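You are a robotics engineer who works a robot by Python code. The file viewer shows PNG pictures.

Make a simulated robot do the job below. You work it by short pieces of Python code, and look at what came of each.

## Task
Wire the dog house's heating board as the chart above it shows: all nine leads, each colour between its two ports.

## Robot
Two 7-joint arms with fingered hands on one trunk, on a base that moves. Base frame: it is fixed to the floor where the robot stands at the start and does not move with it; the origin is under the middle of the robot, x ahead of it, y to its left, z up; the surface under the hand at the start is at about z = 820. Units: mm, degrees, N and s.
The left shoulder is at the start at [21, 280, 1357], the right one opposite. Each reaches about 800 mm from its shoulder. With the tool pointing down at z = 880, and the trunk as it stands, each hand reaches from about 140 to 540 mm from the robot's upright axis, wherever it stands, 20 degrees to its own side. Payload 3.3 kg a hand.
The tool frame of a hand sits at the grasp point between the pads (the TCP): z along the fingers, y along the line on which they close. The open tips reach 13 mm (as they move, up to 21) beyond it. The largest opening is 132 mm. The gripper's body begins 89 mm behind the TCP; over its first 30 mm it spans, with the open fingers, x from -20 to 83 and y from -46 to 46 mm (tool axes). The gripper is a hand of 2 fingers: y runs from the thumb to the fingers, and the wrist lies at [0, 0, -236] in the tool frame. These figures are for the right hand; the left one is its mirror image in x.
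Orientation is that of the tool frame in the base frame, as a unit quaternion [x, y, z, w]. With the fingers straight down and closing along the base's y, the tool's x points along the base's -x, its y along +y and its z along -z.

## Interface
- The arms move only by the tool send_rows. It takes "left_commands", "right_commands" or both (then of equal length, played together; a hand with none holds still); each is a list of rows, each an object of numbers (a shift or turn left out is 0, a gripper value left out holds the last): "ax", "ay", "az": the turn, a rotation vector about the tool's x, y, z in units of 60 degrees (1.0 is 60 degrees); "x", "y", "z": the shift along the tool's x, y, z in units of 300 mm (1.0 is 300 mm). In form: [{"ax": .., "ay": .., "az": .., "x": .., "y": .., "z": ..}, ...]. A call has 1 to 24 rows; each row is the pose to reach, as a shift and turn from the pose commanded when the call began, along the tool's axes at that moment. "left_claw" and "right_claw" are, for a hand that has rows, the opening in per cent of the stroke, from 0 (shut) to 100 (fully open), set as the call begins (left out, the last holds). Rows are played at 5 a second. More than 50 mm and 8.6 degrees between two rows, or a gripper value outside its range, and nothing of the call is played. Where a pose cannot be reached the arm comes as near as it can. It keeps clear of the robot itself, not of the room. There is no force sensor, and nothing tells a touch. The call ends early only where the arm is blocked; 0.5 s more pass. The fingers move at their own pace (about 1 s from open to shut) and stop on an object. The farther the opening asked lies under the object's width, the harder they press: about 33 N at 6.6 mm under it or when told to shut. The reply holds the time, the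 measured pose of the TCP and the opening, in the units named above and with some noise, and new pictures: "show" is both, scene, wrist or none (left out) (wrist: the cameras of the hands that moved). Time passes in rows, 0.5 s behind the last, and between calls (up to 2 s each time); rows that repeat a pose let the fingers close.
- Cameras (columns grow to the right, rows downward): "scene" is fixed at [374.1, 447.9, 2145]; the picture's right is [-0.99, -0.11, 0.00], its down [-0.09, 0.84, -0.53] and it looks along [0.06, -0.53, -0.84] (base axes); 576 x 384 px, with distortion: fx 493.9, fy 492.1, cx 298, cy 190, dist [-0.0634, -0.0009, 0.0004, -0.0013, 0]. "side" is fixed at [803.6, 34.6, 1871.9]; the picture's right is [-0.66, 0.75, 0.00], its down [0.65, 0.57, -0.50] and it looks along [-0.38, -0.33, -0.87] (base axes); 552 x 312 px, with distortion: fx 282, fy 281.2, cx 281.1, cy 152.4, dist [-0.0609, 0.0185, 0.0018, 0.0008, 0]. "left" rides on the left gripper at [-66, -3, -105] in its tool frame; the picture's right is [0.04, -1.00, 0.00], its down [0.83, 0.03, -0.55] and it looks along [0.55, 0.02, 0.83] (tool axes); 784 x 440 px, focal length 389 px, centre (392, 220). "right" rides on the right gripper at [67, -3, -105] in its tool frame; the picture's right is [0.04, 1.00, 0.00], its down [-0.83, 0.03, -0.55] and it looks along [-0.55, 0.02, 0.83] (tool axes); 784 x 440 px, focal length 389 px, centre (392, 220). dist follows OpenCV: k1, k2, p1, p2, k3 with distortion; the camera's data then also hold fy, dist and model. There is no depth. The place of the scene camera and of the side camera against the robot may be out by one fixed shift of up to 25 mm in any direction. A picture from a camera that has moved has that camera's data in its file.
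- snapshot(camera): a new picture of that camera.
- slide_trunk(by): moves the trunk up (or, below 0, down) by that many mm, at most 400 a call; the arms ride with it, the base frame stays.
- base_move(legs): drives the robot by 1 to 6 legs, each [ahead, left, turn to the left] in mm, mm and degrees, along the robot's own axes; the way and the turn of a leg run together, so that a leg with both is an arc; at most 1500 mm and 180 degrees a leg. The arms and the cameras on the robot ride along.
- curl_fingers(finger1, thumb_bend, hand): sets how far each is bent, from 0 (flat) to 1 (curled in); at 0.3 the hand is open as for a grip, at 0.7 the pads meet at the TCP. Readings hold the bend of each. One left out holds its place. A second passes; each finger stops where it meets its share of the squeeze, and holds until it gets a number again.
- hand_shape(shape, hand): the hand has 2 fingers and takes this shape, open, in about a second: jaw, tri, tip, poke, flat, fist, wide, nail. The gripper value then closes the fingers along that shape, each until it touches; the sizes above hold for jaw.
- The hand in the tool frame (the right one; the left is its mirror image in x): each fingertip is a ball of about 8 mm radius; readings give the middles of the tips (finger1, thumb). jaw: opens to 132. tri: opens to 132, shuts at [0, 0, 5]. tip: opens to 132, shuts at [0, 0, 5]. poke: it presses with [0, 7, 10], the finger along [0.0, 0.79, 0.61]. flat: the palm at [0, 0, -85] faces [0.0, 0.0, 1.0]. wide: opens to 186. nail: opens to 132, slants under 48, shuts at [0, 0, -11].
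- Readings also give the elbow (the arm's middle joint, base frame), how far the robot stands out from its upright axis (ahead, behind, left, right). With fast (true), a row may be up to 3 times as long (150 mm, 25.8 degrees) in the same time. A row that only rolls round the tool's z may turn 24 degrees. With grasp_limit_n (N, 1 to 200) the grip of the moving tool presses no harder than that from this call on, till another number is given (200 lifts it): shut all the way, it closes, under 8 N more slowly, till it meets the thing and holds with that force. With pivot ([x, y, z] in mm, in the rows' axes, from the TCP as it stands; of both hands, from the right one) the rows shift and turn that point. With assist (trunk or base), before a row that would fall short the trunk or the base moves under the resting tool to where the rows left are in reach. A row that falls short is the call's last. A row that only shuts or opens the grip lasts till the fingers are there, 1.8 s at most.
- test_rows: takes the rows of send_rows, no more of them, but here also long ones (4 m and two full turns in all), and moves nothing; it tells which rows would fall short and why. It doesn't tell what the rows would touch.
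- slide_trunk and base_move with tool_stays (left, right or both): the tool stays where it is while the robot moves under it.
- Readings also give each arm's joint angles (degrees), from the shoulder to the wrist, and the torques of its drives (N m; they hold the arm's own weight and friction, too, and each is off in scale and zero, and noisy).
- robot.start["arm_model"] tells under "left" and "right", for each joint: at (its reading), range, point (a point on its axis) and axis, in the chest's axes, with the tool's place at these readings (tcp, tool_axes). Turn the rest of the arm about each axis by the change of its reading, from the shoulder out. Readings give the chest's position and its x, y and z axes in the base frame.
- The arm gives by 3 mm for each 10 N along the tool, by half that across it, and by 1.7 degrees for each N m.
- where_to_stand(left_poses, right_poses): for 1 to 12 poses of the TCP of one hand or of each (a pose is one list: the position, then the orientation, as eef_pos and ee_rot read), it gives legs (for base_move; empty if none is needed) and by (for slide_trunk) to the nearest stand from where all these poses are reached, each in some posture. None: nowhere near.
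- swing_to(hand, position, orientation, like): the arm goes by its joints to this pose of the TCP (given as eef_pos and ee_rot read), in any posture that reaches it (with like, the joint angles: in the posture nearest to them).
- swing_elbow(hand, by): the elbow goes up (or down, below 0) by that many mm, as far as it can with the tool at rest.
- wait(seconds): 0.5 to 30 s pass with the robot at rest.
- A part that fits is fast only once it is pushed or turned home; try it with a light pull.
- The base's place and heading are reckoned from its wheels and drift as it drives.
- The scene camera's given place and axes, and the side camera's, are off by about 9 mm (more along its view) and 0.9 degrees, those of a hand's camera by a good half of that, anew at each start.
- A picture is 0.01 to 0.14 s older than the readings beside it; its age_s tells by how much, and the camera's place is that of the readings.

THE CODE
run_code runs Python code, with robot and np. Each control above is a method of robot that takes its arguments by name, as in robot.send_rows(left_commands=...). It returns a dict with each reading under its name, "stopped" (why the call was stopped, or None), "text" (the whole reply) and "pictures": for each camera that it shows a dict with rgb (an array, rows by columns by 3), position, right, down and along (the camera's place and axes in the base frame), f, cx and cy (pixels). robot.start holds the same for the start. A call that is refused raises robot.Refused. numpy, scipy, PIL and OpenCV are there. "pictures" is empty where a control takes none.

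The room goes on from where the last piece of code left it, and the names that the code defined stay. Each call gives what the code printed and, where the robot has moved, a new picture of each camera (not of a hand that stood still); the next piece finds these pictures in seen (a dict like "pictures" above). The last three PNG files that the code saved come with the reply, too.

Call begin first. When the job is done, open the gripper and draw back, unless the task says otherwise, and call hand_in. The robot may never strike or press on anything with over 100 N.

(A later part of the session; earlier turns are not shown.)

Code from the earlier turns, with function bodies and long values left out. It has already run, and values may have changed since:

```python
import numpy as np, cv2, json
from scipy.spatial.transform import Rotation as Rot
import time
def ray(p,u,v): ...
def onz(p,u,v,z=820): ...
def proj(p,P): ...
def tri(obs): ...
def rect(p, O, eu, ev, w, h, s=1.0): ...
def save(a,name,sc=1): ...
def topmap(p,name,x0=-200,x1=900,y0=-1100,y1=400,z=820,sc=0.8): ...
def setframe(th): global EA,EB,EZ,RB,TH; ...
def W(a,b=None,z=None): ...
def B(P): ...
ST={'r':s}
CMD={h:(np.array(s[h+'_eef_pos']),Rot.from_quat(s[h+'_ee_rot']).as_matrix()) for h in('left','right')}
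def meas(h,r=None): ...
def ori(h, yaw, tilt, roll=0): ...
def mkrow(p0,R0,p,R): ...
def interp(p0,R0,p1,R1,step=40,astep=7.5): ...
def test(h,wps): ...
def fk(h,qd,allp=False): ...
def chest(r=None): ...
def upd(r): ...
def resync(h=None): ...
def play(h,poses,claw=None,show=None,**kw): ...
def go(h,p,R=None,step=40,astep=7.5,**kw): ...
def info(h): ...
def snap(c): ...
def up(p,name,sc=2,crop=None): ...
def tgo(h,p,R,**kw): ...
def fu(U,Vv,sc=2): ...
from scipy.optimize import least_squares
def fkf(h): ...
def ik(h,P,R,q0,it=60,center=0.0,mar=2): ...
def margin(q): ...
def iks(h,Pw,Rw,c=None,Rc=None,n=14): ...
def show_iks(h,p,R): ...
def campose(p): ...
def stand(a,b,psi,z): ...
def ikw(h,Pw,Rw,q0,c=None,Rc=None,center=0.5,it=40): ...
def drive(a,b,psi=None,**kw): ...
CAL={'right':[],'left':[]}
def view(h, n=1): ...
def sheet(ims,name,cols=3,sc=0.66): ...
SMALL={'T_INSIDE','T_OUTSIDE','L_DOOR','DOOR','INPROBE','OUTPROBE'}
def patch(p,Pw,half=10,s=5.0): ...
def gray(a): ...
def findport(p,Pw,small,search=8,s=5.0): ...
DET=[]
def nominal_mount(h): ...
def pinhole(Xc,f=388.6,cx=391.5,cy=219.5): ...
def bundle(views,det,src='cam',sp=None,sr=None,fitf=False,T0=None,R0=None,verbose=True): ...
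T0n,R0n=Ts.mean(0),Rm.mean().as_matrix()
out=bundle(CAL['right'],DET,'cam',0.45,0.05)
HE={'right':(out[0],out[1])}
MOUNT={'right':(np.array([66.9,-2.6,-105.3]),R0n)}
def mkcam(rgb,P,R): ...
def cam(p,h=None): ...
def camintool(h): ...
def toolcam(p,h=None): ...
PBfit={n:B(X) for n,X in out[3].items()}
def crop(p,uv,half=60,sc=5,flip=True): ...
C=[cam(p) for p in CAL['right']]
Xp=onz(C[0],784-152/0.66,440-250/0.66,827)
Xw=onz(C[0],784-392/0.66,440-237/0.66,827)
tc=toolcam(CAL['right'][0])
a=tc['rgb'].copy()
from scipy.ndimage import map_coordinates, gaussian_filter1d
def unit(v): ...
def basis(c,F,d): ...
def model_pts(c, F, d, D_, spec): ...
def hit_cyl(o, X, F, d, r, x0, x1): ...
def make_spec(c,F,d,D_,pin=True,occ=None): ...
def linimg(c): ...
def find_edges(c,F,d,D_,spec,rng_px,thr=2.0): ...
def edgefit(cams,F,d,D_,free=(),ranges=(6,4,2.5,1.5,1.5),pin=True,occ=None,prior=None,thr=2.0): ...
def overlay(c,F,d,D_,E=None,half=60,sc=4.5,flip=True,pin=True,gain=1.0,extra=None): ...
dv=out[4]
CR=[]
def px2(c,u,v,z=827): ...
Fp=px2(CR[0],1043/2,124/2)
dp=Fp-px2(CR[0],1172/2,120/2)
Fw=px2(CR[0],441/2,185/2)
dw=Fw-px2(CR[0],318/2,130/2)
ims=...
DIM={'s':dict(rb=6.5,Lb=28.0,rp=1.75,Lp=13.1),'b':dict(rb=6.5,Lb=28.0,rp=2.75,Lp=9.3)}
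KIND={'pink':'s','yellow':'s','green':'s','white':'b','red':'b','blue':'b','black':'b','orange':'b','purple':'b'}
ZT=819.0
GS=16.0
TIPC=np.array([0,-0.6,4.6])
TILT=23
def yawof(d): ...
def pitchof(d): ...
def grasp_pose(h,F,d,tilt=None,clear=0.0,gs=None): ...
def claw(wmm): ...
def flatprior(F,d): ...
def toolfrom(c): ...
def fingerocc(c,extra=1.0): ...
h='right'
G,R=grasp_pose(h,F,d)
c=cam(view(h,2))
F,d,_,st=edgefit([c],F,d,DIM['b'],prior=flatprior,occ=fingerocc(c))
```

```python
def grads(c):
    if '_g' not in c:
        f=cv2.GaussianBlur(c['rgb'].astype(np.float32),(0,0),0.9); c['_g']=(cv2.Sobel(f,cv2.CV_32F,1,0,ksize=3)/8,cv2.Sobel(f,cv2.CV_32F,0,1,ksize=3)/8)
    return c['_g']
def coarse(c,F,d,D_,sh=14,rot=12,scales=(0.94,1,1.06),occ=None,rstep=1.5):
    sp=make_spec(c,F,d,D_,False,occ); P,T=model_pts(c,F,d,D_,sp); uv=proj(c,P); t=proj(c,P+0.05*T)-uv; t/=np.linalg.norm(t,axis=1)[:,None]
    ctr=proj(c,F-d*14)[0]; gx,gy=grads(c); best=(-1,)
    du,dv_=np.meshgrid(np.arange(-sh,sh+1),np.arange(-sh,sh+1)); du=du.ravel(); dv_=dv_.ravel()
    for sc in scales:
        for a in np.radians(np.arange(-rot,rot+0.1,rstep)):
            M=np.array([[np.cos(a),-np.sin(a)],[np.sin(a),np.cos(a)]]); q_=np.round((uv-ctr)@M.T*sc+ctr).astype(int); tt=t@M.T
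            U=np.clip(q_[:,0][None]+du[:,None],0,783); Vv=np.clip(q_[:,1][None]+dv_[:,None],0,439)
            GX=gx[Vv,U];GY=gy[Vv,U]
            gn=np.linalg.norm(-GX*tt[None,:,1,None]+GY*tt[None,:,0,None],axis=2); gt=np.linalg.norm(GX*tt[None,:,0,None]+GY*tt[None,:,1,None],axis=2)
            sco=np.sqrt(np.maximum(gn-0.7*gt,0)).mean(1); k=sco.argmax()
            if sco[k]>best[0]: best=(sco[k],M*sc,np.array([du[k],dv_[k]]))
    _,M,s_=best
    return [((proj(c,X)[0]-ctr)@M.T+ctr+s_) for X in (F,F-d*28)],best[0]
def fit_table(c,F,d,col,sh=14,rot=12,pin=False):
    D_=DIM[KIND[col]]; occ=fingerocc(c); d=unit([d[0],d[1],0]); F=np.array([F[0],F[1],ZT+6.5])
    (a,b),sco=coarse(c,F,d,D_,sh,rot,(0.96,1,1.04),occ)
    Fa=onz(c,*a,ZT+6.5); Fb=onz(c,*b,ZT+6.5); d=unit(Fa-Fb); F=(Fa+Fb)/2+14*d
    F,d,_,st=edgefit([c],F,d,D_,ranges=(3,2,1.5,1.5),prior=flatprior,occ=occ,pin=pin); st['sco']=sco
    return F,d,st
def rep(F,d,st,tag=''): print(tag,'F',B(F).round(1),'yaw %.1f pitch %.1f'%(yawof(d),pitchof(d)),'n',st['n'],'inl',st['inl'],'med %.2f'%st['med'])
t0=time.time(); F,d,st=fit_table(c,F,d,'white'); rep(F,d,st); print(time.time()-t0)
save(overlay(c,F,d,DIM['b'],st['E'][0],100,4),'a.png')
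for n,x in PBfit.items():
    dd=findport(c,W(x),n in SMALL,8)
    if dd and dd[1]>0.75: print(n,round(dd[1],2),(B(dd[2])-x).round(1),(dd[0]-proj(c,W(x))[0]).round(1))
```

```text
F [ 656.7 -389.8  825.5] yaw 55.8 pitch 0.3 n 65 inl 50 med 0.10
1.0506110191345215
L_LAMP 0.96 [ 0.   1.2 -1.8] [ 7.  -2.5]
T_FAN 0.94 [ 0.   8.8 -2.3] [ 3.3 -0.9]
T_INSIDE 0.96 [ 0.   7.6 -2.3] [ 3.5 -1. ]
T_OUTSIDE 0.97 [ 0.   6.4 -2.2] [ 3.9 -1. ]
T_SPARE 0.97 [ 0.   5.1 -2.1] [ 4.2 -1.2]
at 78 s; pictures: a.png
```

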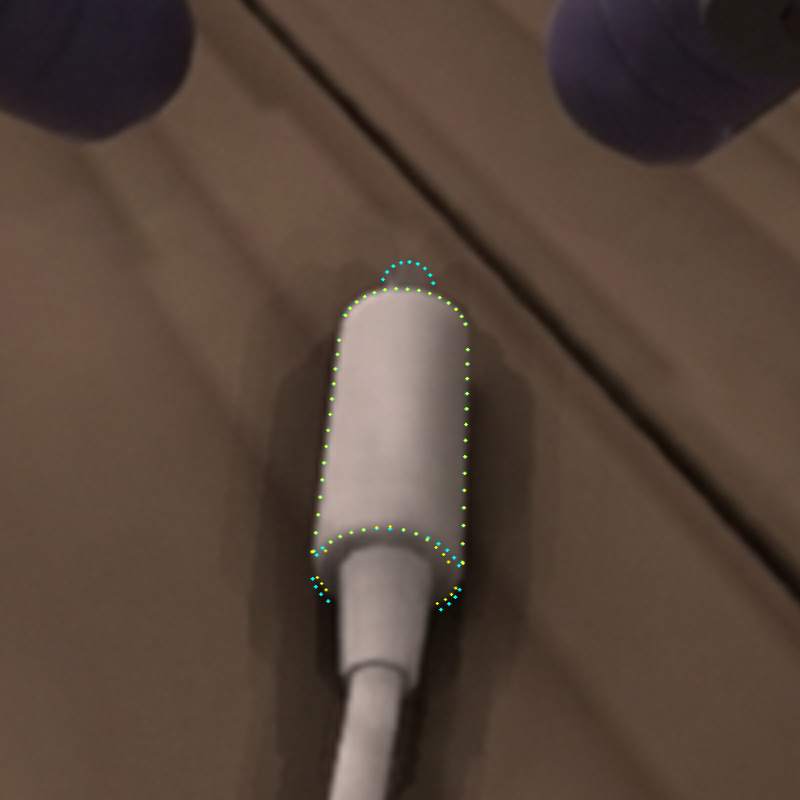

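```python
PB={k:v.copy() for k,v in PBfit.items()}
def addcal(h,p,PBx,det,search=8):
    c=cam(p,h) if h in HE else p; i=len(CAL[h]); k=0
    for n,x in PBx.items():
        dd=findport(c,W(x),n in SMALL,search)
        if dd and dd[1]>0.85: det.append((i,n,dd[0])); k+=1
    CAL[h].append(p); return k
p=view(h,1); print(addcal(h,p,PB,DET))
for a,b,z,yaw,t,ro in [(640,-400,920,56,35,0),(630,-380,900,40,25,0),(620,-300,920,0,25,0),(640,-200,900,-45,25,0),(620,-180,930,-55,35,0),(680,-265,880,0,25,0)]:
    r=tgo('right',W(a,b,z),ori('right',yaw,t,ro),claw=100)
    if r is None: continue
    p=view('right',2); print(addcal(h,p,PB,DET),p['q'].round(0))
out2=bundle(CAL['right'],DET,'cam',0.6,0.08)
for k,p in zip(out2[4],CAL['right']): print(B(k[:3]).round(1),B(k[3:]).round(2),round(yawof(p['cmd'][1][:,2])),p['q'].round(0))
for n,X in out2[3].items(): print(n,(B(X)-PB[n]).round(2))
```

```text
5
9 [  72.   79. -123.   78.   -8.   22.  -22.]
8 [  74.   76. -120.   90.  -20.   -1.   -5.]
6 [  74.   62. -110.  106.  -44.  -38.   57.]
5 [ 70.  23. -98.  65. -78. -34. 114.]
8 [  78.    6. -119.   61.  -85.  -20.  141.]
3 [  79.   45. -125.   83.  -34.  -25.   59.]
cam 0.6 t [-5.3  -1.55  6.29] r [-0.453  0.459  0.096] df -0.0 rms px 0.03 dv [0.489 0.524 0.388 0.045 0.027 0.038]
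[-0.4  0.5 -0.1] [0.04 0.02 0.04] 0 [  82.   61. -122.  107.  -41.  -36.   60.]
[ 0.6 -0.5  0.5] [-0.04 -0.04 -0.02] 0 [  76.   47. -119.   84.  -36.  -27.   56.]
[-0.2  0.3  0.2] [ 0.02 -0.01  0.01] 0 [  78.   40. -114.   84.  -46.  -29.   63.]
[-0.9 -0.5  0.4] [-0.01 -0.01  0.  ] 0 [  74.   30. -116.   89.  -47.  -51.   76.]
[ 0.5 -0.7 -0. ] [-0.04 -0.02  0.07] -20 [  79.   20. -100.   74.  -76.  -26.   97.]
[ 0.6 -0.1 -0.3] [0.01 0.01 0.  ] -5 [  71.   38. -110.   94.  -51.  -54.   98.]
[-0.2  0.4 -0.5] [ 0.03  0.04 -0.03] 5 [  76.   58. -127.  103.  -16.  -46.   23.]
[-1.2 -0.   0.2] [-0.03  0.04  0.02] 58 [  91.   69. -121.   90.  -42.    5.   20.]
[-0.   0.1 -0.1] [ 0.14  0.02 -0.03] 0 [  93.   55. -115.  100.  -57.  -24.   64.]
[-0.3 -0.7  0.6] [-0.08 -0.02  0.02] 17 [  83.   86. -118.  116.  -15.  -32.   36.]
[ 0.3 -0.  -0.4] [-0.03  0.02 -0.  ] -24 [  76.   60. -121.   97.  -42.  -45.   51.]
[-0.4 -0.8  0.6] [-0.04 -0.02 -0.  ] 0 [  74.   66. -120.   82.  -25.  -17.   38.]
[-0.3 -0.2 -0.2] [-0.01 -0.01 -0.03] -60 [  97.   54. -117.  102.  -77.  -11.   85.]
[0.1 0.7 0. ] [ 0.01 -0.   -0.  ] 10 [  96.   54. -117.  120.  -61.  -37.   74.]
[-0.1 -0.3 -0. ] [ 0.03  0.   -0.03] 0 [  75.   25. -117.   67.  -43.  -24.   66.]
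[ 0.8 -0.8  0.5] [-0.01 -0.04 -0.09] 56 [  73.   68. -126.   69.  -17.   18.  -19.]
[0.4 0.4 0.5] [ 0.09 -0.05 -0.02] 56 [  72.   79. -123.   78.   -8.   22.  -22.]
[ 0.4  0.5 -0.5] [0.   0.02 0.04] 40 [  74.   76. -120.   90.  -20.   -1.   -5.]
[ 0.  -0.1 -0.5] [0.05 0.04 0.01] 0 [  74.   62. -110.  106.  -44.  -38.   57.]
[-0.3  0.2  0.2] [-0.01 -0.   -0.07] -45 [ 70.  23. -98.  65. -78. -34. 114.]
[ 0.3  0.1 -0.4] [-0.02  0.04  0.03] -55 [  78.    6. -119.   61.  -85.  -20.  141.]
[ 0.2  1.4 -0.5] [-0.02  0.02  0.07] 0 [  79.   45. -125.   83.  -34.  -25.   59.]
BOWL [-0.94 -1.43  0.28]
INPROBE [ 0.1  -0.23 -0.61]
L_DOOR [-0.47 -2.06 -0.01]
L_LAMP [-0.67 -1.78  0.11]
L_POWER [-0.68 -1.67  0.04]
MAT [-0.65 -1.27 -0.17]
OUTPROBE [-0.9  -1.4   0.11]
T_BOWL [-0.61 -1.42 -0.24]
T_FAN [-0.63 -1.44 -0.2 ]
T_INSIDE [-0.67 -1.48 -0.14]
T_MAT [-0.54 -1.33 -0.35]
T_OUTSIDE [-0.73 -1.51 -0.07]
T_POWER [-0.58 -1.4  -0.34]
T_SPARE [-0.72 -1.53 -0.03]
at 93 s; pictures: scene, right, side
```

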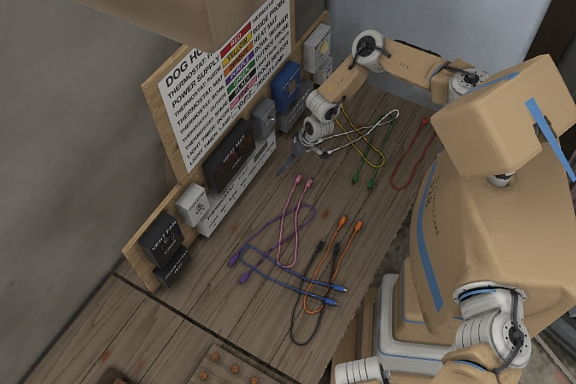

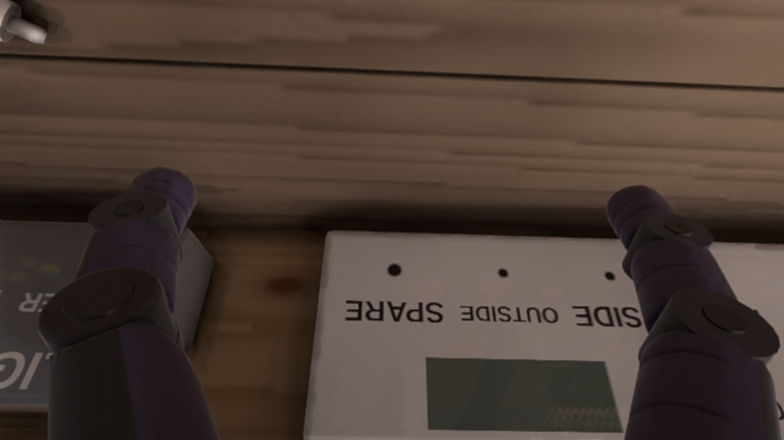

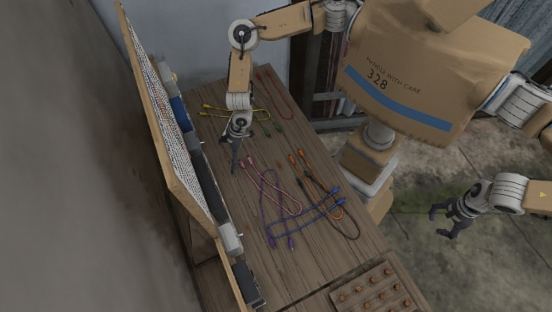

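```python
HE['right']=(out2[0],out2[1]); print(camintool('right'))
X={n:B(v) for n,v in out2[3].items()}
MB={}
for n in X: MB[n]=np.array([0,X[n][1]-X['T_SPARE'][1],120. if X[n][2]>900 else 0.])
for i,n in enumerate(['T_SPARE','T_OUTSIDE','T_INSIDE','T_FAN','T_BOWL','T_MAT','T_POWER']): MB[n][1]=54.0*i
print({n:v.round(2)[1] for n,v in MB.items()})
BOARD={'O':out2[3]['T_SPARE'].copy(),'R':RB.copy()}
def port(n): return BOARD['O']+BOARD['R']@MB[n]
USED=set()
def detect(c,search=8,thr=0.86,skip=()):
    D={}
    for n in MB:
        if n in USED or n in skip: continue
        dd=findport(c,port(n),n in SMALL,search)
        if dd and dd[1]>thr: D[n]=dd[0]
    return D
def locate(cams,search=10,verbose=True,sO=30,sR=(0.15,0.15,3)):
    Ds=[detect(c,search) for c in cams]; O0,R0=BOARD['O'].copy(),BOARD['R'].copy(); ps=[campose(c) for c in cams]
    def res(x):
        O=O0+x[:3]; R=R0@Rot.from_rotvec(x[3:6],degrees=True).as_matrix(); r=[x[:3]/sO,x[3:6]/np.array(sR)]
        for i,(D,(P,Rc)) in enumerate(zip(Ds,ps)):
            k=x[6+6*i:12+6*i]; r+=[k[:3]/0.5,k[3:]/0.06]
            if D:
                Xw=O+np.array([MB[n] for n in D])@R.T; Xc=(Xw-P-k[:3])@(Rot.from_rotvec(k[3:],degrees=True).as_matrix()@Rc)
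                r.append((pinhole(Xc)-np.array(list(D.values()))).ravel()/0.15)
        return np.concatenate(r)
    o=least_squares(res,np.zeros(6+6*len(cams)),loss='soft_l1',f_scale=3); x=o.x
    BOARD['O']=O0+x[:3]; BOARD['R']=R0@Rot.from_rotvec(x[3:6],degrees=True).as_matrix()
    if verbose: print('locate',[len(D) for D in Ds],'shift',B(x[:3]).round(1),'rot',x[3:6].round(2),'max res',np.abs(o.fun).max().round(1),'O',B(BOARD['O']).round(1))
    return Ds
def refine(c,search=4,skip=()):
    D=detect(c,search,skip=skip); P,Rc=campose(c)
    def res(k):
        r=[k[:3]/0.6,k[3:]/0.07]
        if D:
            Xc=(np.array([port(n) for n in D])-P-k[:3])@(Rot.from_rotvec(k[3:],degrees=True).as_matrix()@Rc); r.append((pinhole(Xc)-np.array(list(D.values()))).ravel()/0.15)
        return np.concatenate(r)
    o=least_squares(res,np.zeros(6),loss='soft_l1',f_scale=3); k=o.x
    c2=dict(c); c2.update(mkcam(c['rgb'],P+k[:3],Rot.from_rotvec(k[3:],degrees=True).as_matrix()@Rc)); c2['D']=D; c2['k']=k; c2['res']=float(np.abs(o.fun).max())
    return c2
_=locate([cam(p) for p in CAL['right'][::2]])
def make_spec(c,F,d,D_,pin=True,occ=None):
    n,m,D,ax=basis(c,F,d); sp=[]
    for s_ in np.linspace(0.05,0.92,18): sp+=[('side',s_,1),('side',s_,-1)]
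    lim=np.arccos(D_['rb']/D)-0.12
    for ph in np.linspace(-np.pi,np.pi,49)[:-1]:
        if abs(ph)<lim or (ax>0 and abs(ph)>lim+0.3 and ax/D>0.25): sp.append(('front',0,ph))
        if abs(ph)<lim-0.3: sp.append(('rear',0,ph))
    if pin:
        for s_ in np.linspace(0.2,1,6): sp+=[('pside',s_,1),('pside',s_,-1)]
        for ph in np.linspace(-1.3,1.3,9): sp.append(('tip',0,ph))
    P,T=model_pts(c,F,d,D_,sp); o=np.array(c['position']); keep=[]
    for k,X in zip(sp,P):
        if k[0] in('pside','tip') and hit_cyl(o,X,F,d,D_['rb']+0.7,-D_['Lb'],0.5): continue
        if k[0]=='front' and hit_cyl(o,X,F,d,D_['rp']+0.6,0.2,D_['Lp']): continue
        if occ is not None and occ(X,k): continue
        keep.append(k)
    return keep
def servo_to(h,c,p,R,**kw):
    # command so that the tool (as seen via camera c) comes to p,R
    pt,Rt=toolfrom(c); p0,R0=CMD[h]
    return go(h,p0+(p-pt),R@Rt.T@R0,**kw)
h='right'; G,R=grasp_pose(h,F,d)
go(h,W(640,-300,900),ori(h,20,23),claw=claw(27)); go(h,G+EZ*45,R)
c=cam(view(h,2)); F,d,st=fit_table(c,F,d,'white'); rep(F,d,st); ims=[overlay(c,F,d,DIM['b'],st['E'][0],100,3.5)]
G,R=grasp_pose(h,F,d,clear=10); servo_to(h,c,G,R,step=15)
c=cam(view(h,2)); F,d,st=fit_table(c,F,d,'white',8,5); rep(F,d,st); ims+=[overlay(c,F,d,DIM['b'],st['E'][0],100,3.5)]
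pt,Rt=toolfrom(c); print('tips',[B(pt+Rt@t).round(1) for t in c['tips']],'plug grasp pt',B(F-d*GS).round(1), 'in tool',(Rt.T@(F-d*GS-pt)).round(1),c['tips'])
sheet(ims,'a.png',2,1)
```

```text
(array([ 64.50370853,  -7.80366542, -99.20561112]), array([[ 0.04407564, -0.82851853, -0.55822432],
       [ 0.99900237,  0.03253426,  0.03059062],
       [-0.00718348, -0.55901572,  0.82912594]]))
{'BOWL': np.float64(-145.78), 'INPROBE': np.float64(360.44), 'L_DOOR': np.float64(-255.81), 'L_LAMP': np.float64(-200.88), 'L_POWER': np.float64(-145.89), 'MAT': np.float64(174.13), 'OUTPROBE': np.float64(-5.98), 'T_BOWL': np.float64(216.0), 'T_FAN': np.float64(162.0), 'T_INSIDE': np.float64(108.0), 'T_MAT': np.float64(270.0), 'T_OUTSIDE': np.float64(54.0), 'T_POWER': np.float64(324.0), 'T_SPARE': np.float64(0.0)}
locate [6, 4, 8, 6, 9, 3, 7, 4, 9, 6, 8] shift [ 0.  -0.1  0.2] rot [-0.05  0.02  0.12] max res 1.7 O [ 756.  -264.   864.1]
 F [ 657.7 -391.7  826.1] yaw 55.7 pitch 0.7 n 74 inl 68 med 0.10
 F [ 658.7 -391.7  826.5] yaw 55.5 pitch 0.7 n 72 inl 65 med 0.07
tips [array([ 632. , -391.5,  837.5]), array([ 667.7, -416.8,  837.1])] plug grasp pt [ 649.7 -404.9  826.3] in tool [ 4.7 -0.7 15.1] [[ -0.6  21.4   5.2]
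 [  0.2 -22.3   5.3]]
at 98 s; pictures: scene, right, side, a.png
```

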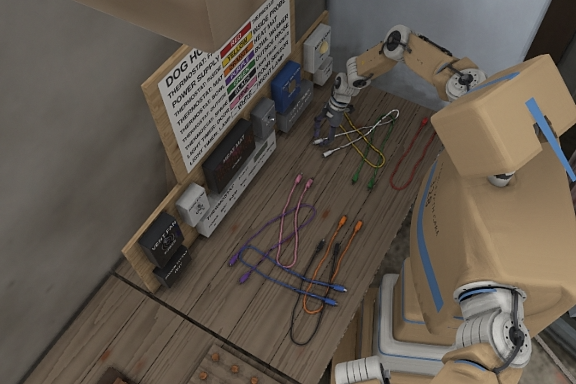

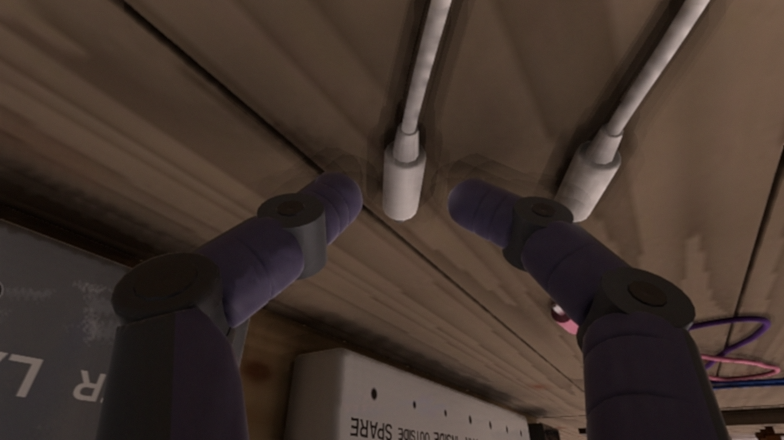

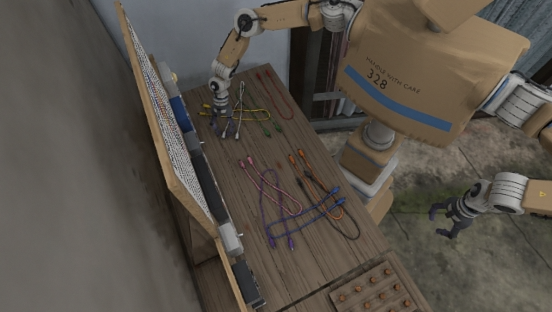

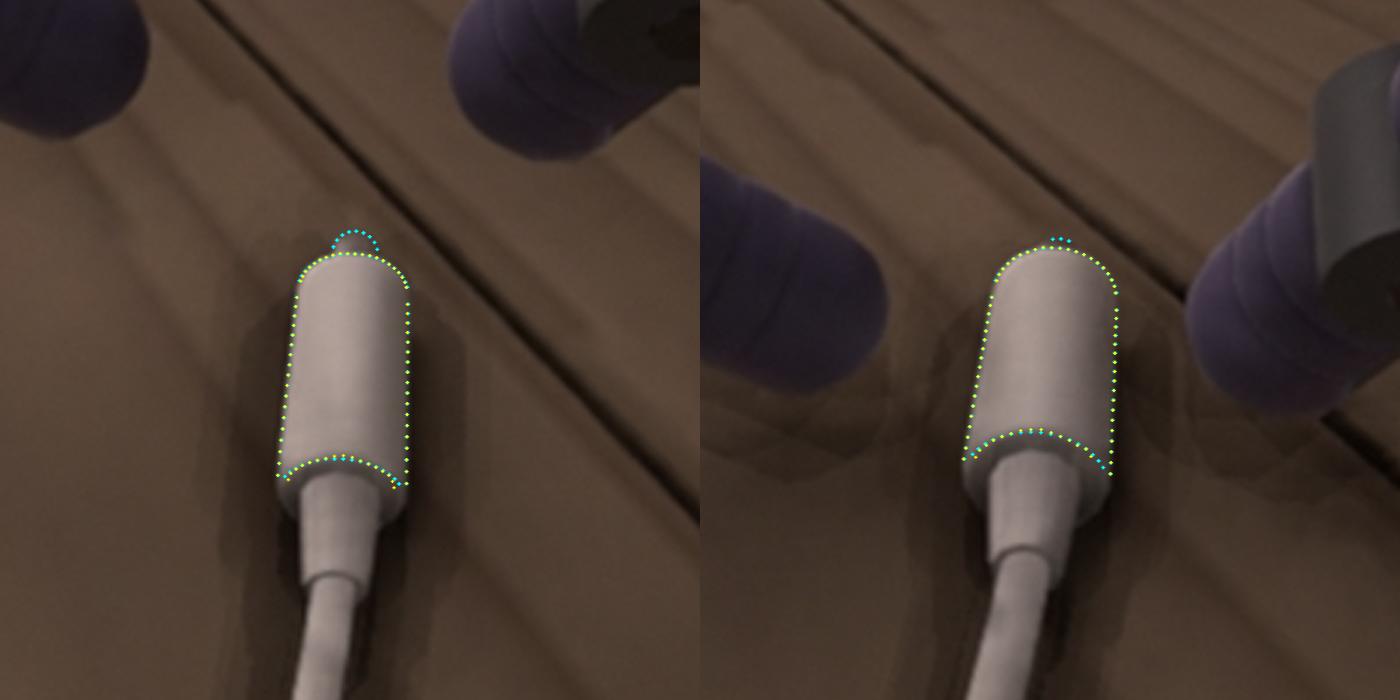

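```python
hard=lambda F,d: np.array([(F[2]-ZT-6.5)*30,pitchof(d)*30])
F2,d2,D2,st=edgefit([c],F,d,DIM['b'],free=('rb','Lb'),ranges=(1.5,1.5),prior=hard,pin=False,occ=fingerocc(c)); print(D2,st['med'])
G,R=grasp_pose(h,F2,d2,clear=0.3); servo_to(h,c,G,R,step=6)
c=cam(view(h,2)); F,d,st=fit_table(c,F,d,'white',6,3); rep(F,d,st); ims=[overlay(c,F,d,DIM['b'],st['E'][0],100,3.5)]
pt,Rt=toolfrom(c); print('tips',[B(pt+Rt@t).round(1) for t in c['tips']],'plug grasp pt',B(F-d*GS).round(1), 'in tool',(Rt.T@(F-d*GS-pt)).round(1))
Ft,dt=Rt.T@(F-pt),Rt.T@d
def inhand(p,Ft,dt,col,sh=8,rot=6,pin=False,docoarse=True,prior=True):
    tc=toolcam(p); tc.pop('_f',None); tc['intool']=True; D_=DIM[KIND[col]]; occ=fingerocc(tc,-1.0)
    if docoarse:
        (a,b),sco=coarse(tc,Ft,dt,D_,sh,rot,(0.9,0.95,1,1.05,1.1),occ)
        o=tc['position']; Fa=o+ray(tc,*a)[1]*np.linalg.norm(Ft-o); Fb=o+ray(tc,*b)[1]*np.linalg.norm(Ft-dt*28-o); dt=unit(Fa-Fb); Ft=Fa
    F_,d_,_,st=edgefit([tc],Ft,dt,D_,ranges=(3,2,1.5,1.5),occ=occ,pin=pin); st['tc']=tc
    mid=tc['tips'].mean(0); s_=(F_-mid)@d_; off=F_-d_*s_-mid; st['gs']=s_; st['off']=off
    return F_,d_,st
def rephand(Ft,dt,st,tag=''):
    sg=1 if st['tc']['h']=='right' else -1
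    print(tag,'Ft',Ft.round(2),'tilt %.1f side %.1f'%(np.degrees(np.arctan2(dt[2],-sg*dt[0])),np.degrees(np.arcsin(dt[1]))),'gs %.1f'%st['gs'],'off',st['off'].round(1),'n',st['n'],'inl',st['inl'],'med %.2f'%st['med'],'w',st['tc']['w'])
r=play(h,[CMD[h]]*5,claw=0); print(r['right_width'],r['right_fingertips'])
p=view(h,1); Ft,dt,st=inhand(p,Ft,dt,'white'); rephand(Ft,dt,st,'shut'); ims.append(overlay(st['tc'],Ft,dt,DIM['b'],st['E'][0],100,3.5))
go(h,CMD[h][0]+EZ*30,step=8)
p=view(h,2); Ft,dt,st=inhand(p,Ft,dt,'white'); rephand(Ft,dt,st,'lifted'); ims.append(overlay(st['tc'],Ft,dt,DIM['b'],st['E'][0],100,3.5))
sheet(ims,'a.png',3,0.75)
```

```text
{'rb': np.float64(6.564889546446323), 'Lb': np.float64(28.784467070885484), 'rp': 2.75, 'Lp': 9.3} 0.07338228781691714
 F [ 658.4 -391.9  825.8] yaw 55.5 pitch 0.7 n 71 inl 68 med 0.09
tips [array([ 633.1, -391.4,  830.2]), array([ 668.4, -416.3,  830.4])] plug grasp pt [ 649.3 -405.1  825.6] in tool [3.1 0.3 8.7]
8.5 [[-0.7, 9.5, 4.2], [-0.4, -13.0, 3.6]]
shut Ft [-10.2   -2.35  13.34] tilt 22.4 side -2.3 gs 13.1 off [ 2.1 -0.2  5.1] n 39 inl 32 med 0.10 w 9.6
lifted Ft [-36.66 -14.    37.15] tilt -29.9 side -18.9 gs 18.2 off [-21.7  -7.1  42.5] n 19 inl 14 med 0.12 w 0.0
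at 104 s; pictures: scene, right, side, a.png
```

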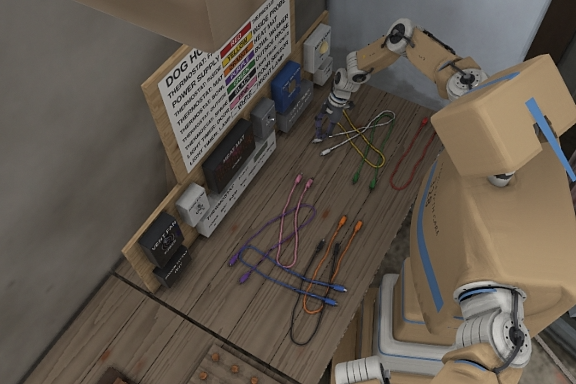

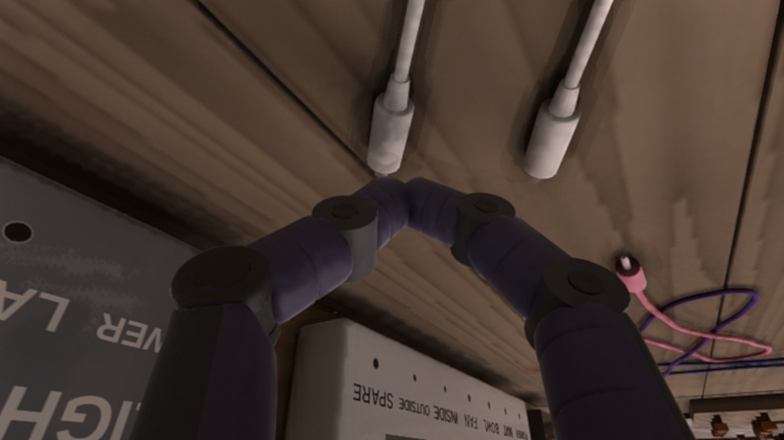

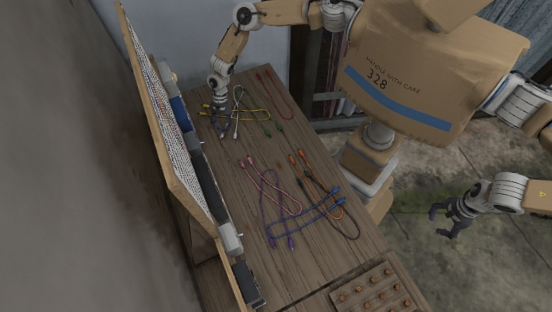

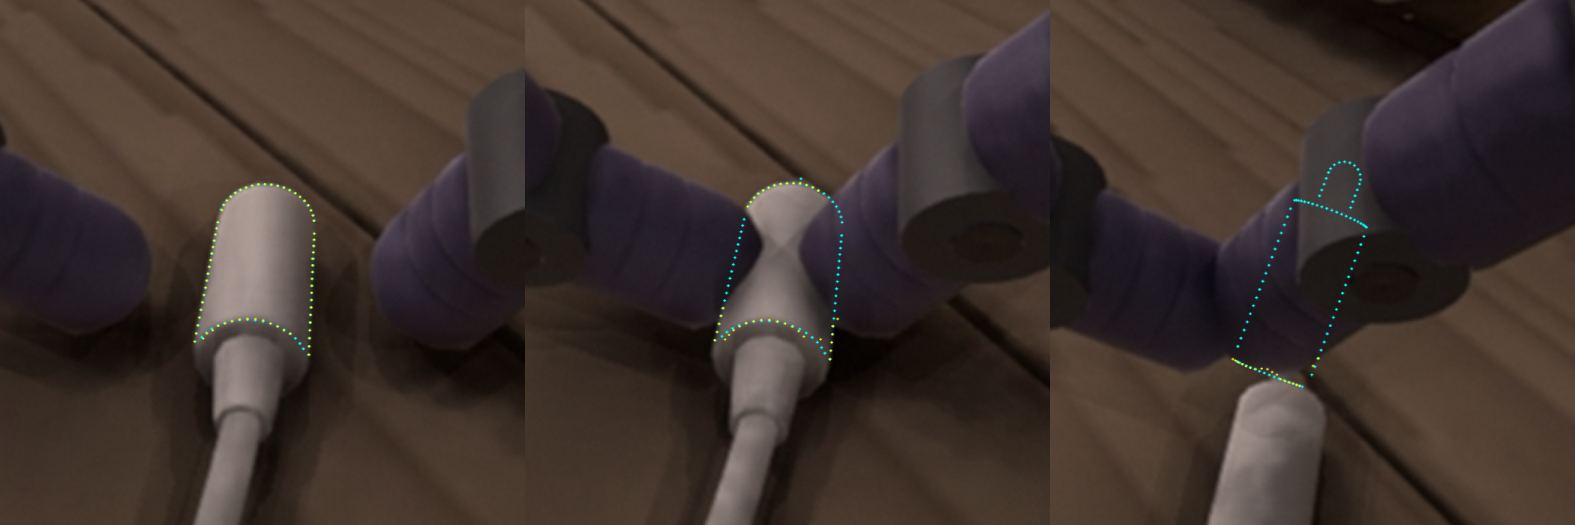

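```python
go(h,W(600,-380,900),ori(h,0,23),claw=claw(30))
r=upd(robot.hand_shape(shape='nail',hand='right')); print(r['right_width'],r['right_fingertips'],r['right_bend'])
ims=[]
for w_ in (46,35,24,13,0):
    r=play(h,[CMD[h]]*4,claw=claw(w_)); p=view(h,1); print(w_,p['w'],p['tips'].tolist(),ST['r']['right_bend'])
    tc=toolcam(p); a=p['rgb'].copy(); a=np.clip(255*(a/255.)**0.6,0,255).astype(np.uint8)
    for tp in tc['tips']:
        uv=proj(tc,tp)[0]; rr=8*388.6/np.linalg.norm(tp-tc['position']); cv2.circle(a,(int(uv[0]*16),int(uv[1]*16)),int(rr*16),(0,255,0),1,cv2.LINE_AA,4)
    ims.append(a[120:360,220:590][::-1,::-1])
sheet(ims,'a.png',2,2)
```

```text
124.1 [[-0.1, 72.6, 4.6], [-0.2, -73.9, 5.4]] [0.31, 0.32]
46 43.9 [[0.2, 31.1, -11.3], [-0.1, -30.6, -11.3]] [0.6, 0.42]
35 33.9 [[-0.3, 26.0, -10.5], [-0.2, -26.5, -10.9]] [0.65, 0.48]
24 23.6 [[-0.2, 19.1, -10.9], [0.7, -19.0, -10.9]] [0.68, 0.52]
13 12.7 [[-0.6, 13.8, -11.7], [0.5, -14.6, -11.7]] [0.72, 0.56]
0 0.0 [[-0.2, 4.7, -13.1], [0.1, -5.1, -13.1]] [0.77, 0.88]
at 117 s; pictures: scene, right, side, a.png
```

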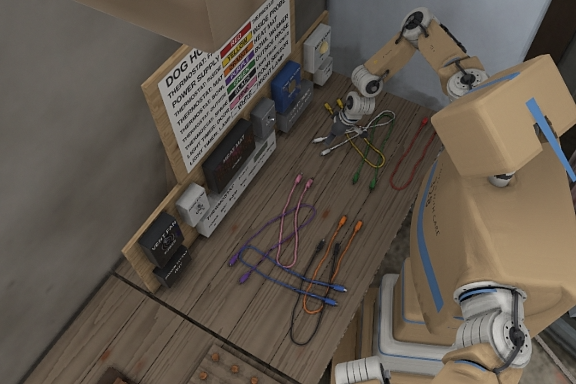

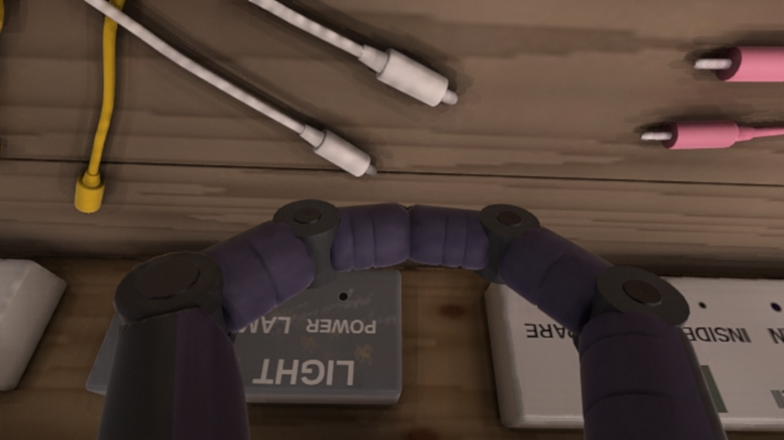

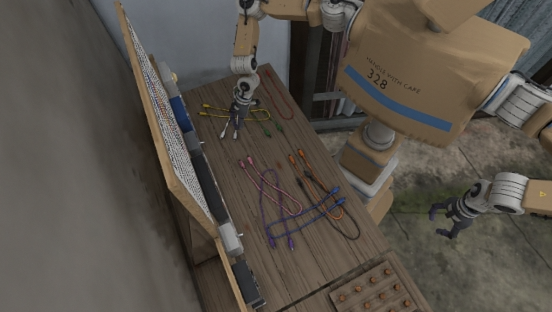

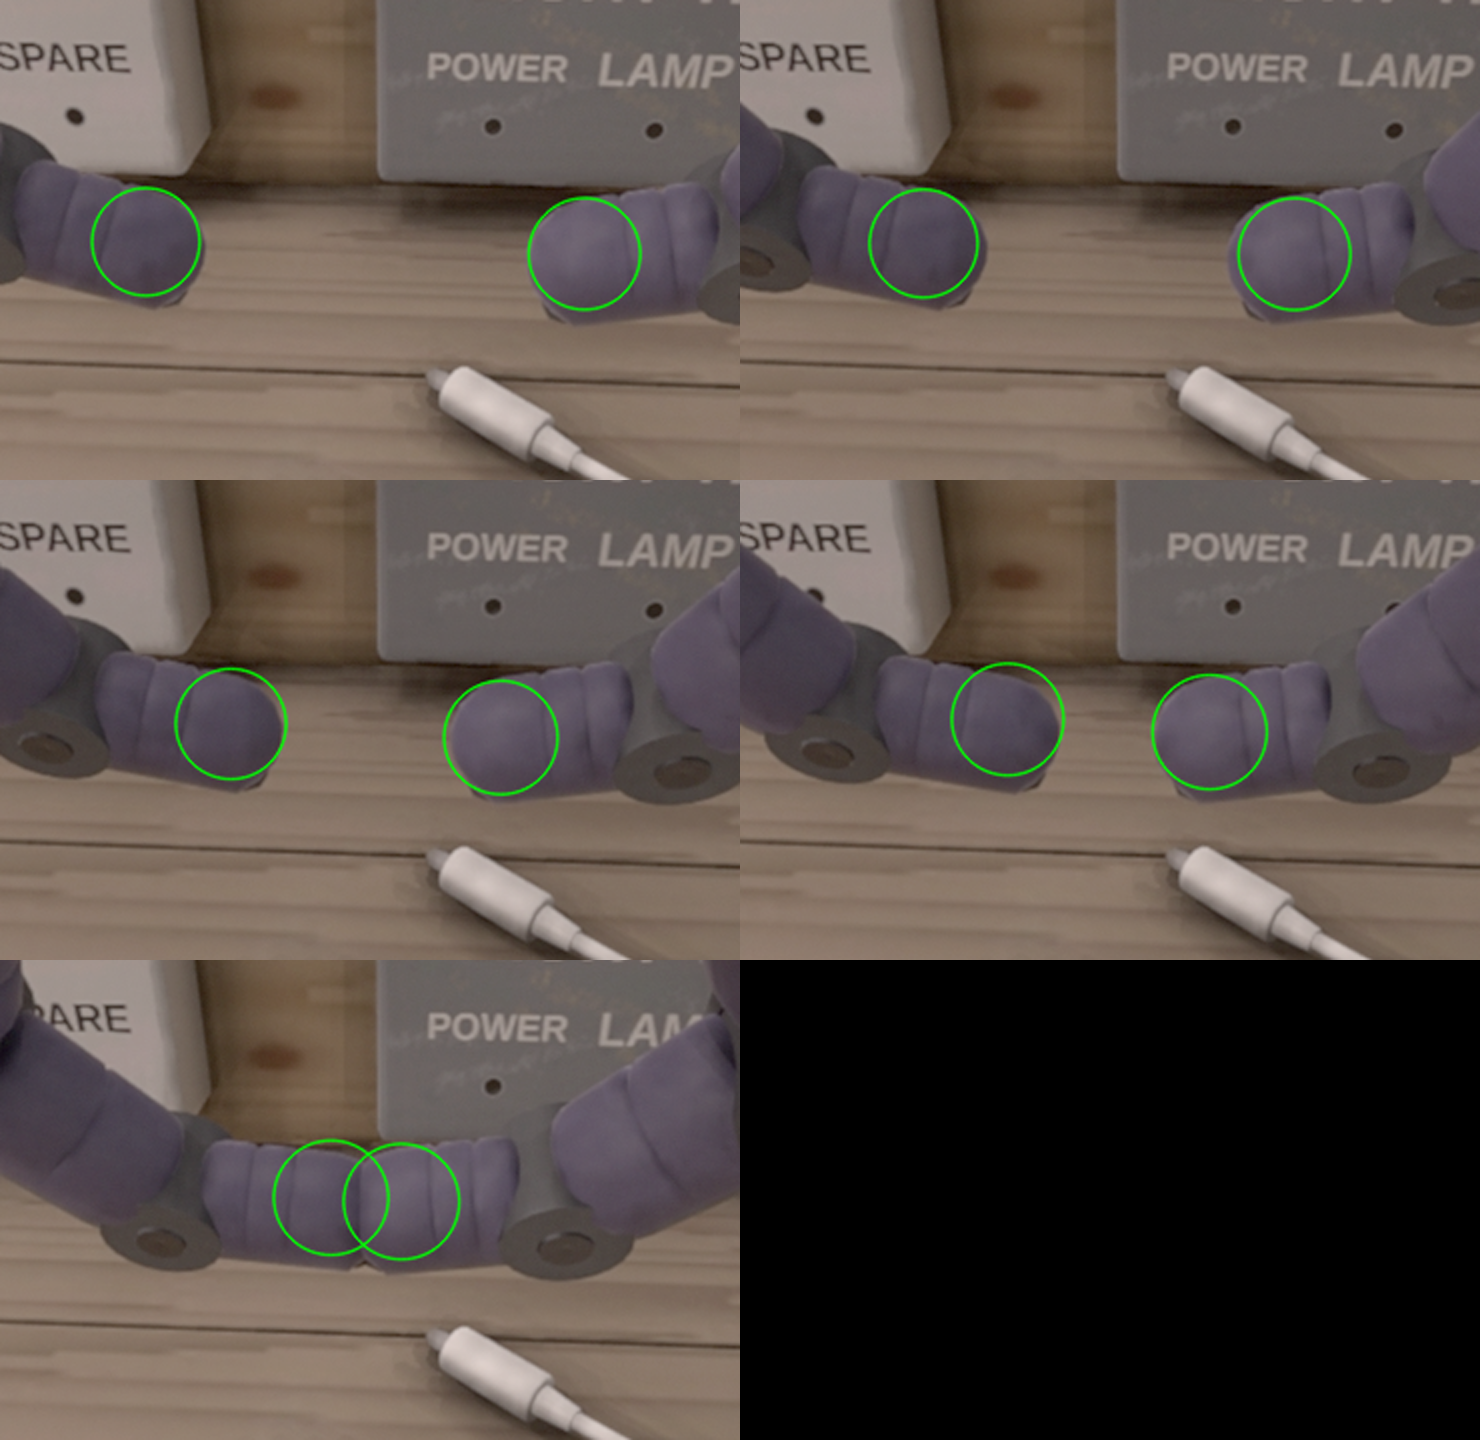

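```python
play('right',[CMD['right']]*3,claw=claw(23))
info('left')
for a,b,z,yaw,t in [(350,0,1000,-90,50),(330,-20,980,-80,50),(330,-20,980,-70,55)]:
    print(test('left',[(W(250,250,1000),ori('left',-50,25)),(W(a,b,z),ori('left',yaw,t))]).split('\n')[0]); show_iks('left',W(a,b,z),ori('left',yaw,t))
for a,b,z,yaw,t in [(360,-100,1000,100,0),(400,-120,1000,100,0)]:
    print(test('right',[(W(a,b,z),ori('right',yaw,t))]).split('\n')[0]); show_iks('right',W(a,b,z),ori('right',yaw,t))
```

```text
left abz [ 175.2  332.3 1004.9] cmd [ 176.   331.2 1005.5] w 25.4 q [116.5, 55.5, -146.2, 143.3, -52.4, -19.9, 40.4] elbow [  68.  487. 1422.] t 118.7
every row is in reach
    [ 62.  19. -87.  95. -49.   8. -46.] 35 [ 205.  372. 1227.]
every row is in reach
    [ 51.  21. -83. 104. -45.  -9. -42.] 39 [ 171.  372. 1185.]
every row is in reach
    [ 37.  26. -74. 109. -40. -17. -47.] 35 [ 117.  372. 1146.]
    [  57.   26. -103.  111.  -18.  -14.  -36.] 33 [ 169.  395. 1208.]
every row is in reach
    [  98.   11. -116.  132.  -66.  -10.   40.] 12 [ 497. -218. 1391.]
every row is in reach
    [  97.   21. -116.  129.  -67.   -9.   28.] 15 [ 508. -267. 1387.]
at 119 s; pictures: scene, right, side
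```

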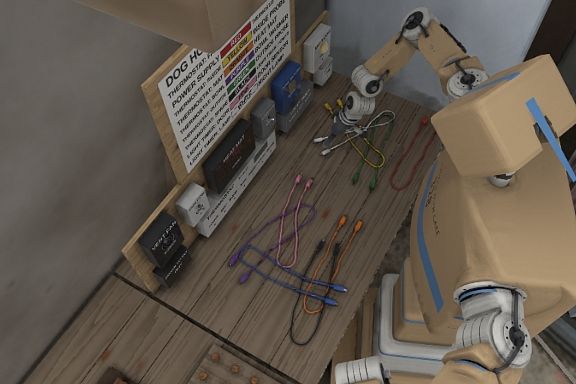

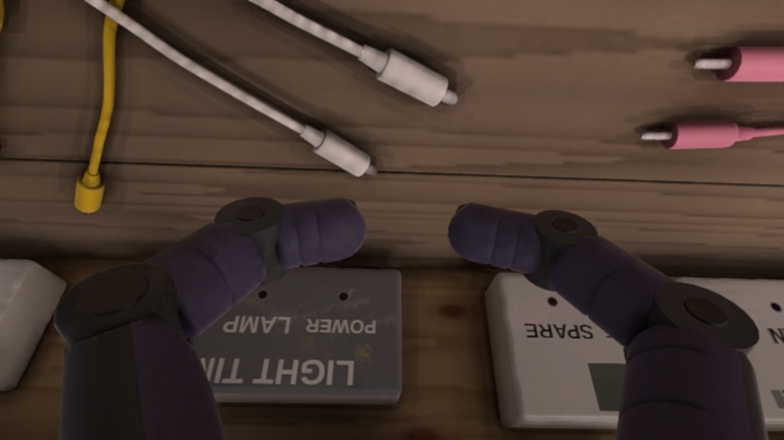

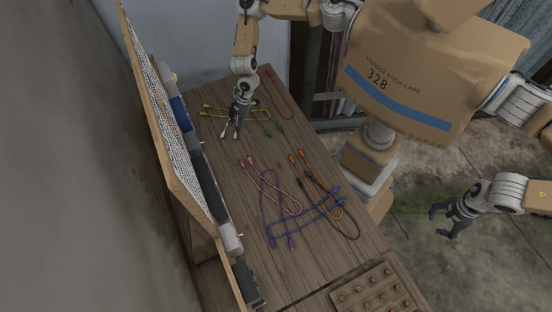

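```python
go('right',W(520,-250,980),ori('right',40,10)); tgo('right',W(400,-120,1000),ori('right',105,0)); info('right')
go('left',W(250,250,1000),ori('left',-50,25),claw=100)
tgo('left',W(385,-60,1000),ori('left',-75,54)); info('left')
pl=view('left',2); pl2=dict(pl)
pt,Rt=meas('right'); uv=proj(pl,pt+Rt@[0,0,-10])[0]; print(uv)
a=crop(pl,uv,130,5.5); save(np.clip(255*(a/255.)**0.7,0,255).astype(np.uint8)[350:1100],'a.png')
```

```text
right abz [ 400.2 -118.5 1001.7] cmd [ 400. -120. 1000.] w 21.9 q [93.9, 21.0, -112.1, 128.4, -71.2, -9.9, 23.0] elbow [ 509. -272. 1375.] t 123.1
left abz [387.2 -63.3 998.3] cmd [ 385.  -60. 1000.] w 131.7 q [69.9, 11.5, -109.7, 97.1, -16.7, -3.2, -25.7] elbow [ 237.  342. 1258.] t 127.7
[388.19885245 244.46781192]
at 129 s; pictures: scene, right, left, side, a.png
```

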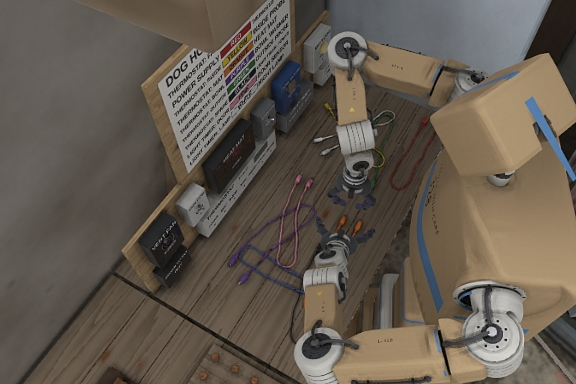

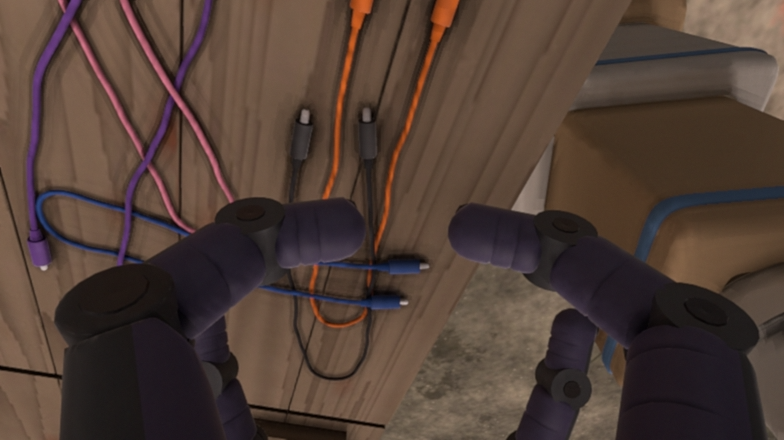

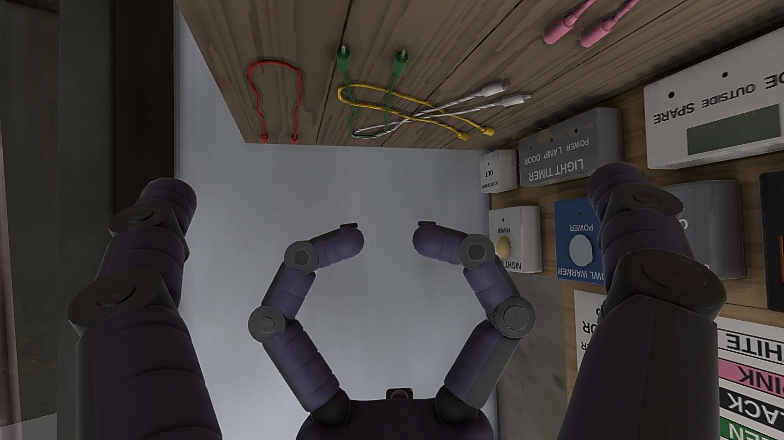

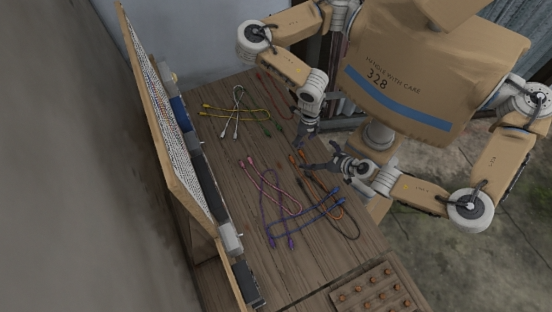

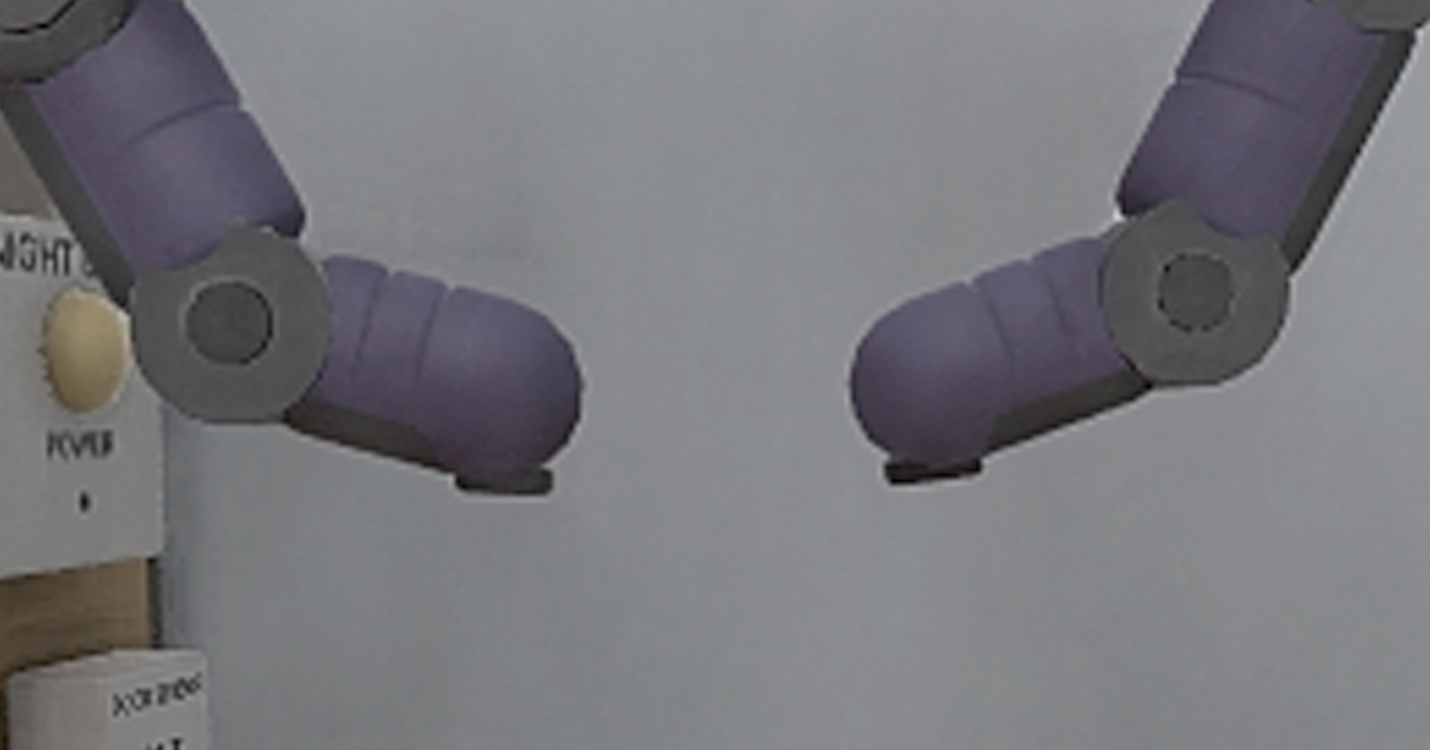

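```python
ims=[]
def prof(tag):
    pl=view('left',1); pt,Rt=meas('right'); a=crop(pl,proj(pl,pt+Rt@[0,0,-15])[0],110,3.5)[130:640]; a=np.clip(255*(a/255.)**0.7,0,255).astype(np.uint8).copy()
    r=ST['r']; cv2.putText(a,tag,(250,30),0,0.9,(255,255,0),2); ims.append(a); print(tag,r['right_width'],r['right_fingertips'],r['right_bend'])
play('right',[CMD['right']]*3,claw=claw(11)); prof('nail 11')
for sh in ('jaw','tip','tri','wide','flat'):
    upd(robot.hand_shape(shape=sh,hand='right'))
    play('right',[CMD['right']]*7,claw=claw(12) if sh!='wide' else 6.5); prof(sh+' 12')
upd(robot.hand_shape(shape='jaw',hand='right'))
sheet(ims,'a.png',2,1)
```

```text
nail 11 9.6 [[0.4, 12.3, -11.0], [0.1, -14.5, -12.3]] [0.72, 0.56]
jaw 12 10.2 [[-0.1, 13.2, 4.7], [0.2, -14.3, 4.8]] [0.67, 0.67]
tip 12 10.8 [[-0.3, 12.7, 4.9], [0.4, -14.1, 5.9]] [0.67, 0.67]
tri 12 12.1 [[-0.4, 13.3, 5.1], [-0.5, -15.1, 4.6]] [0.67, 0.67]
wide 12 11.7 [[-0.2, 13.2, 4.8], [-0.6, -13.7, 4.9]] [0.67, 0.67]
flat 12 0.1 [[0.2, 32.2, 17.1], [0.1, 21.3, 3.3]] [0.51, 0.3]
at 160 s; pictures: scene, right, side, a.png
```

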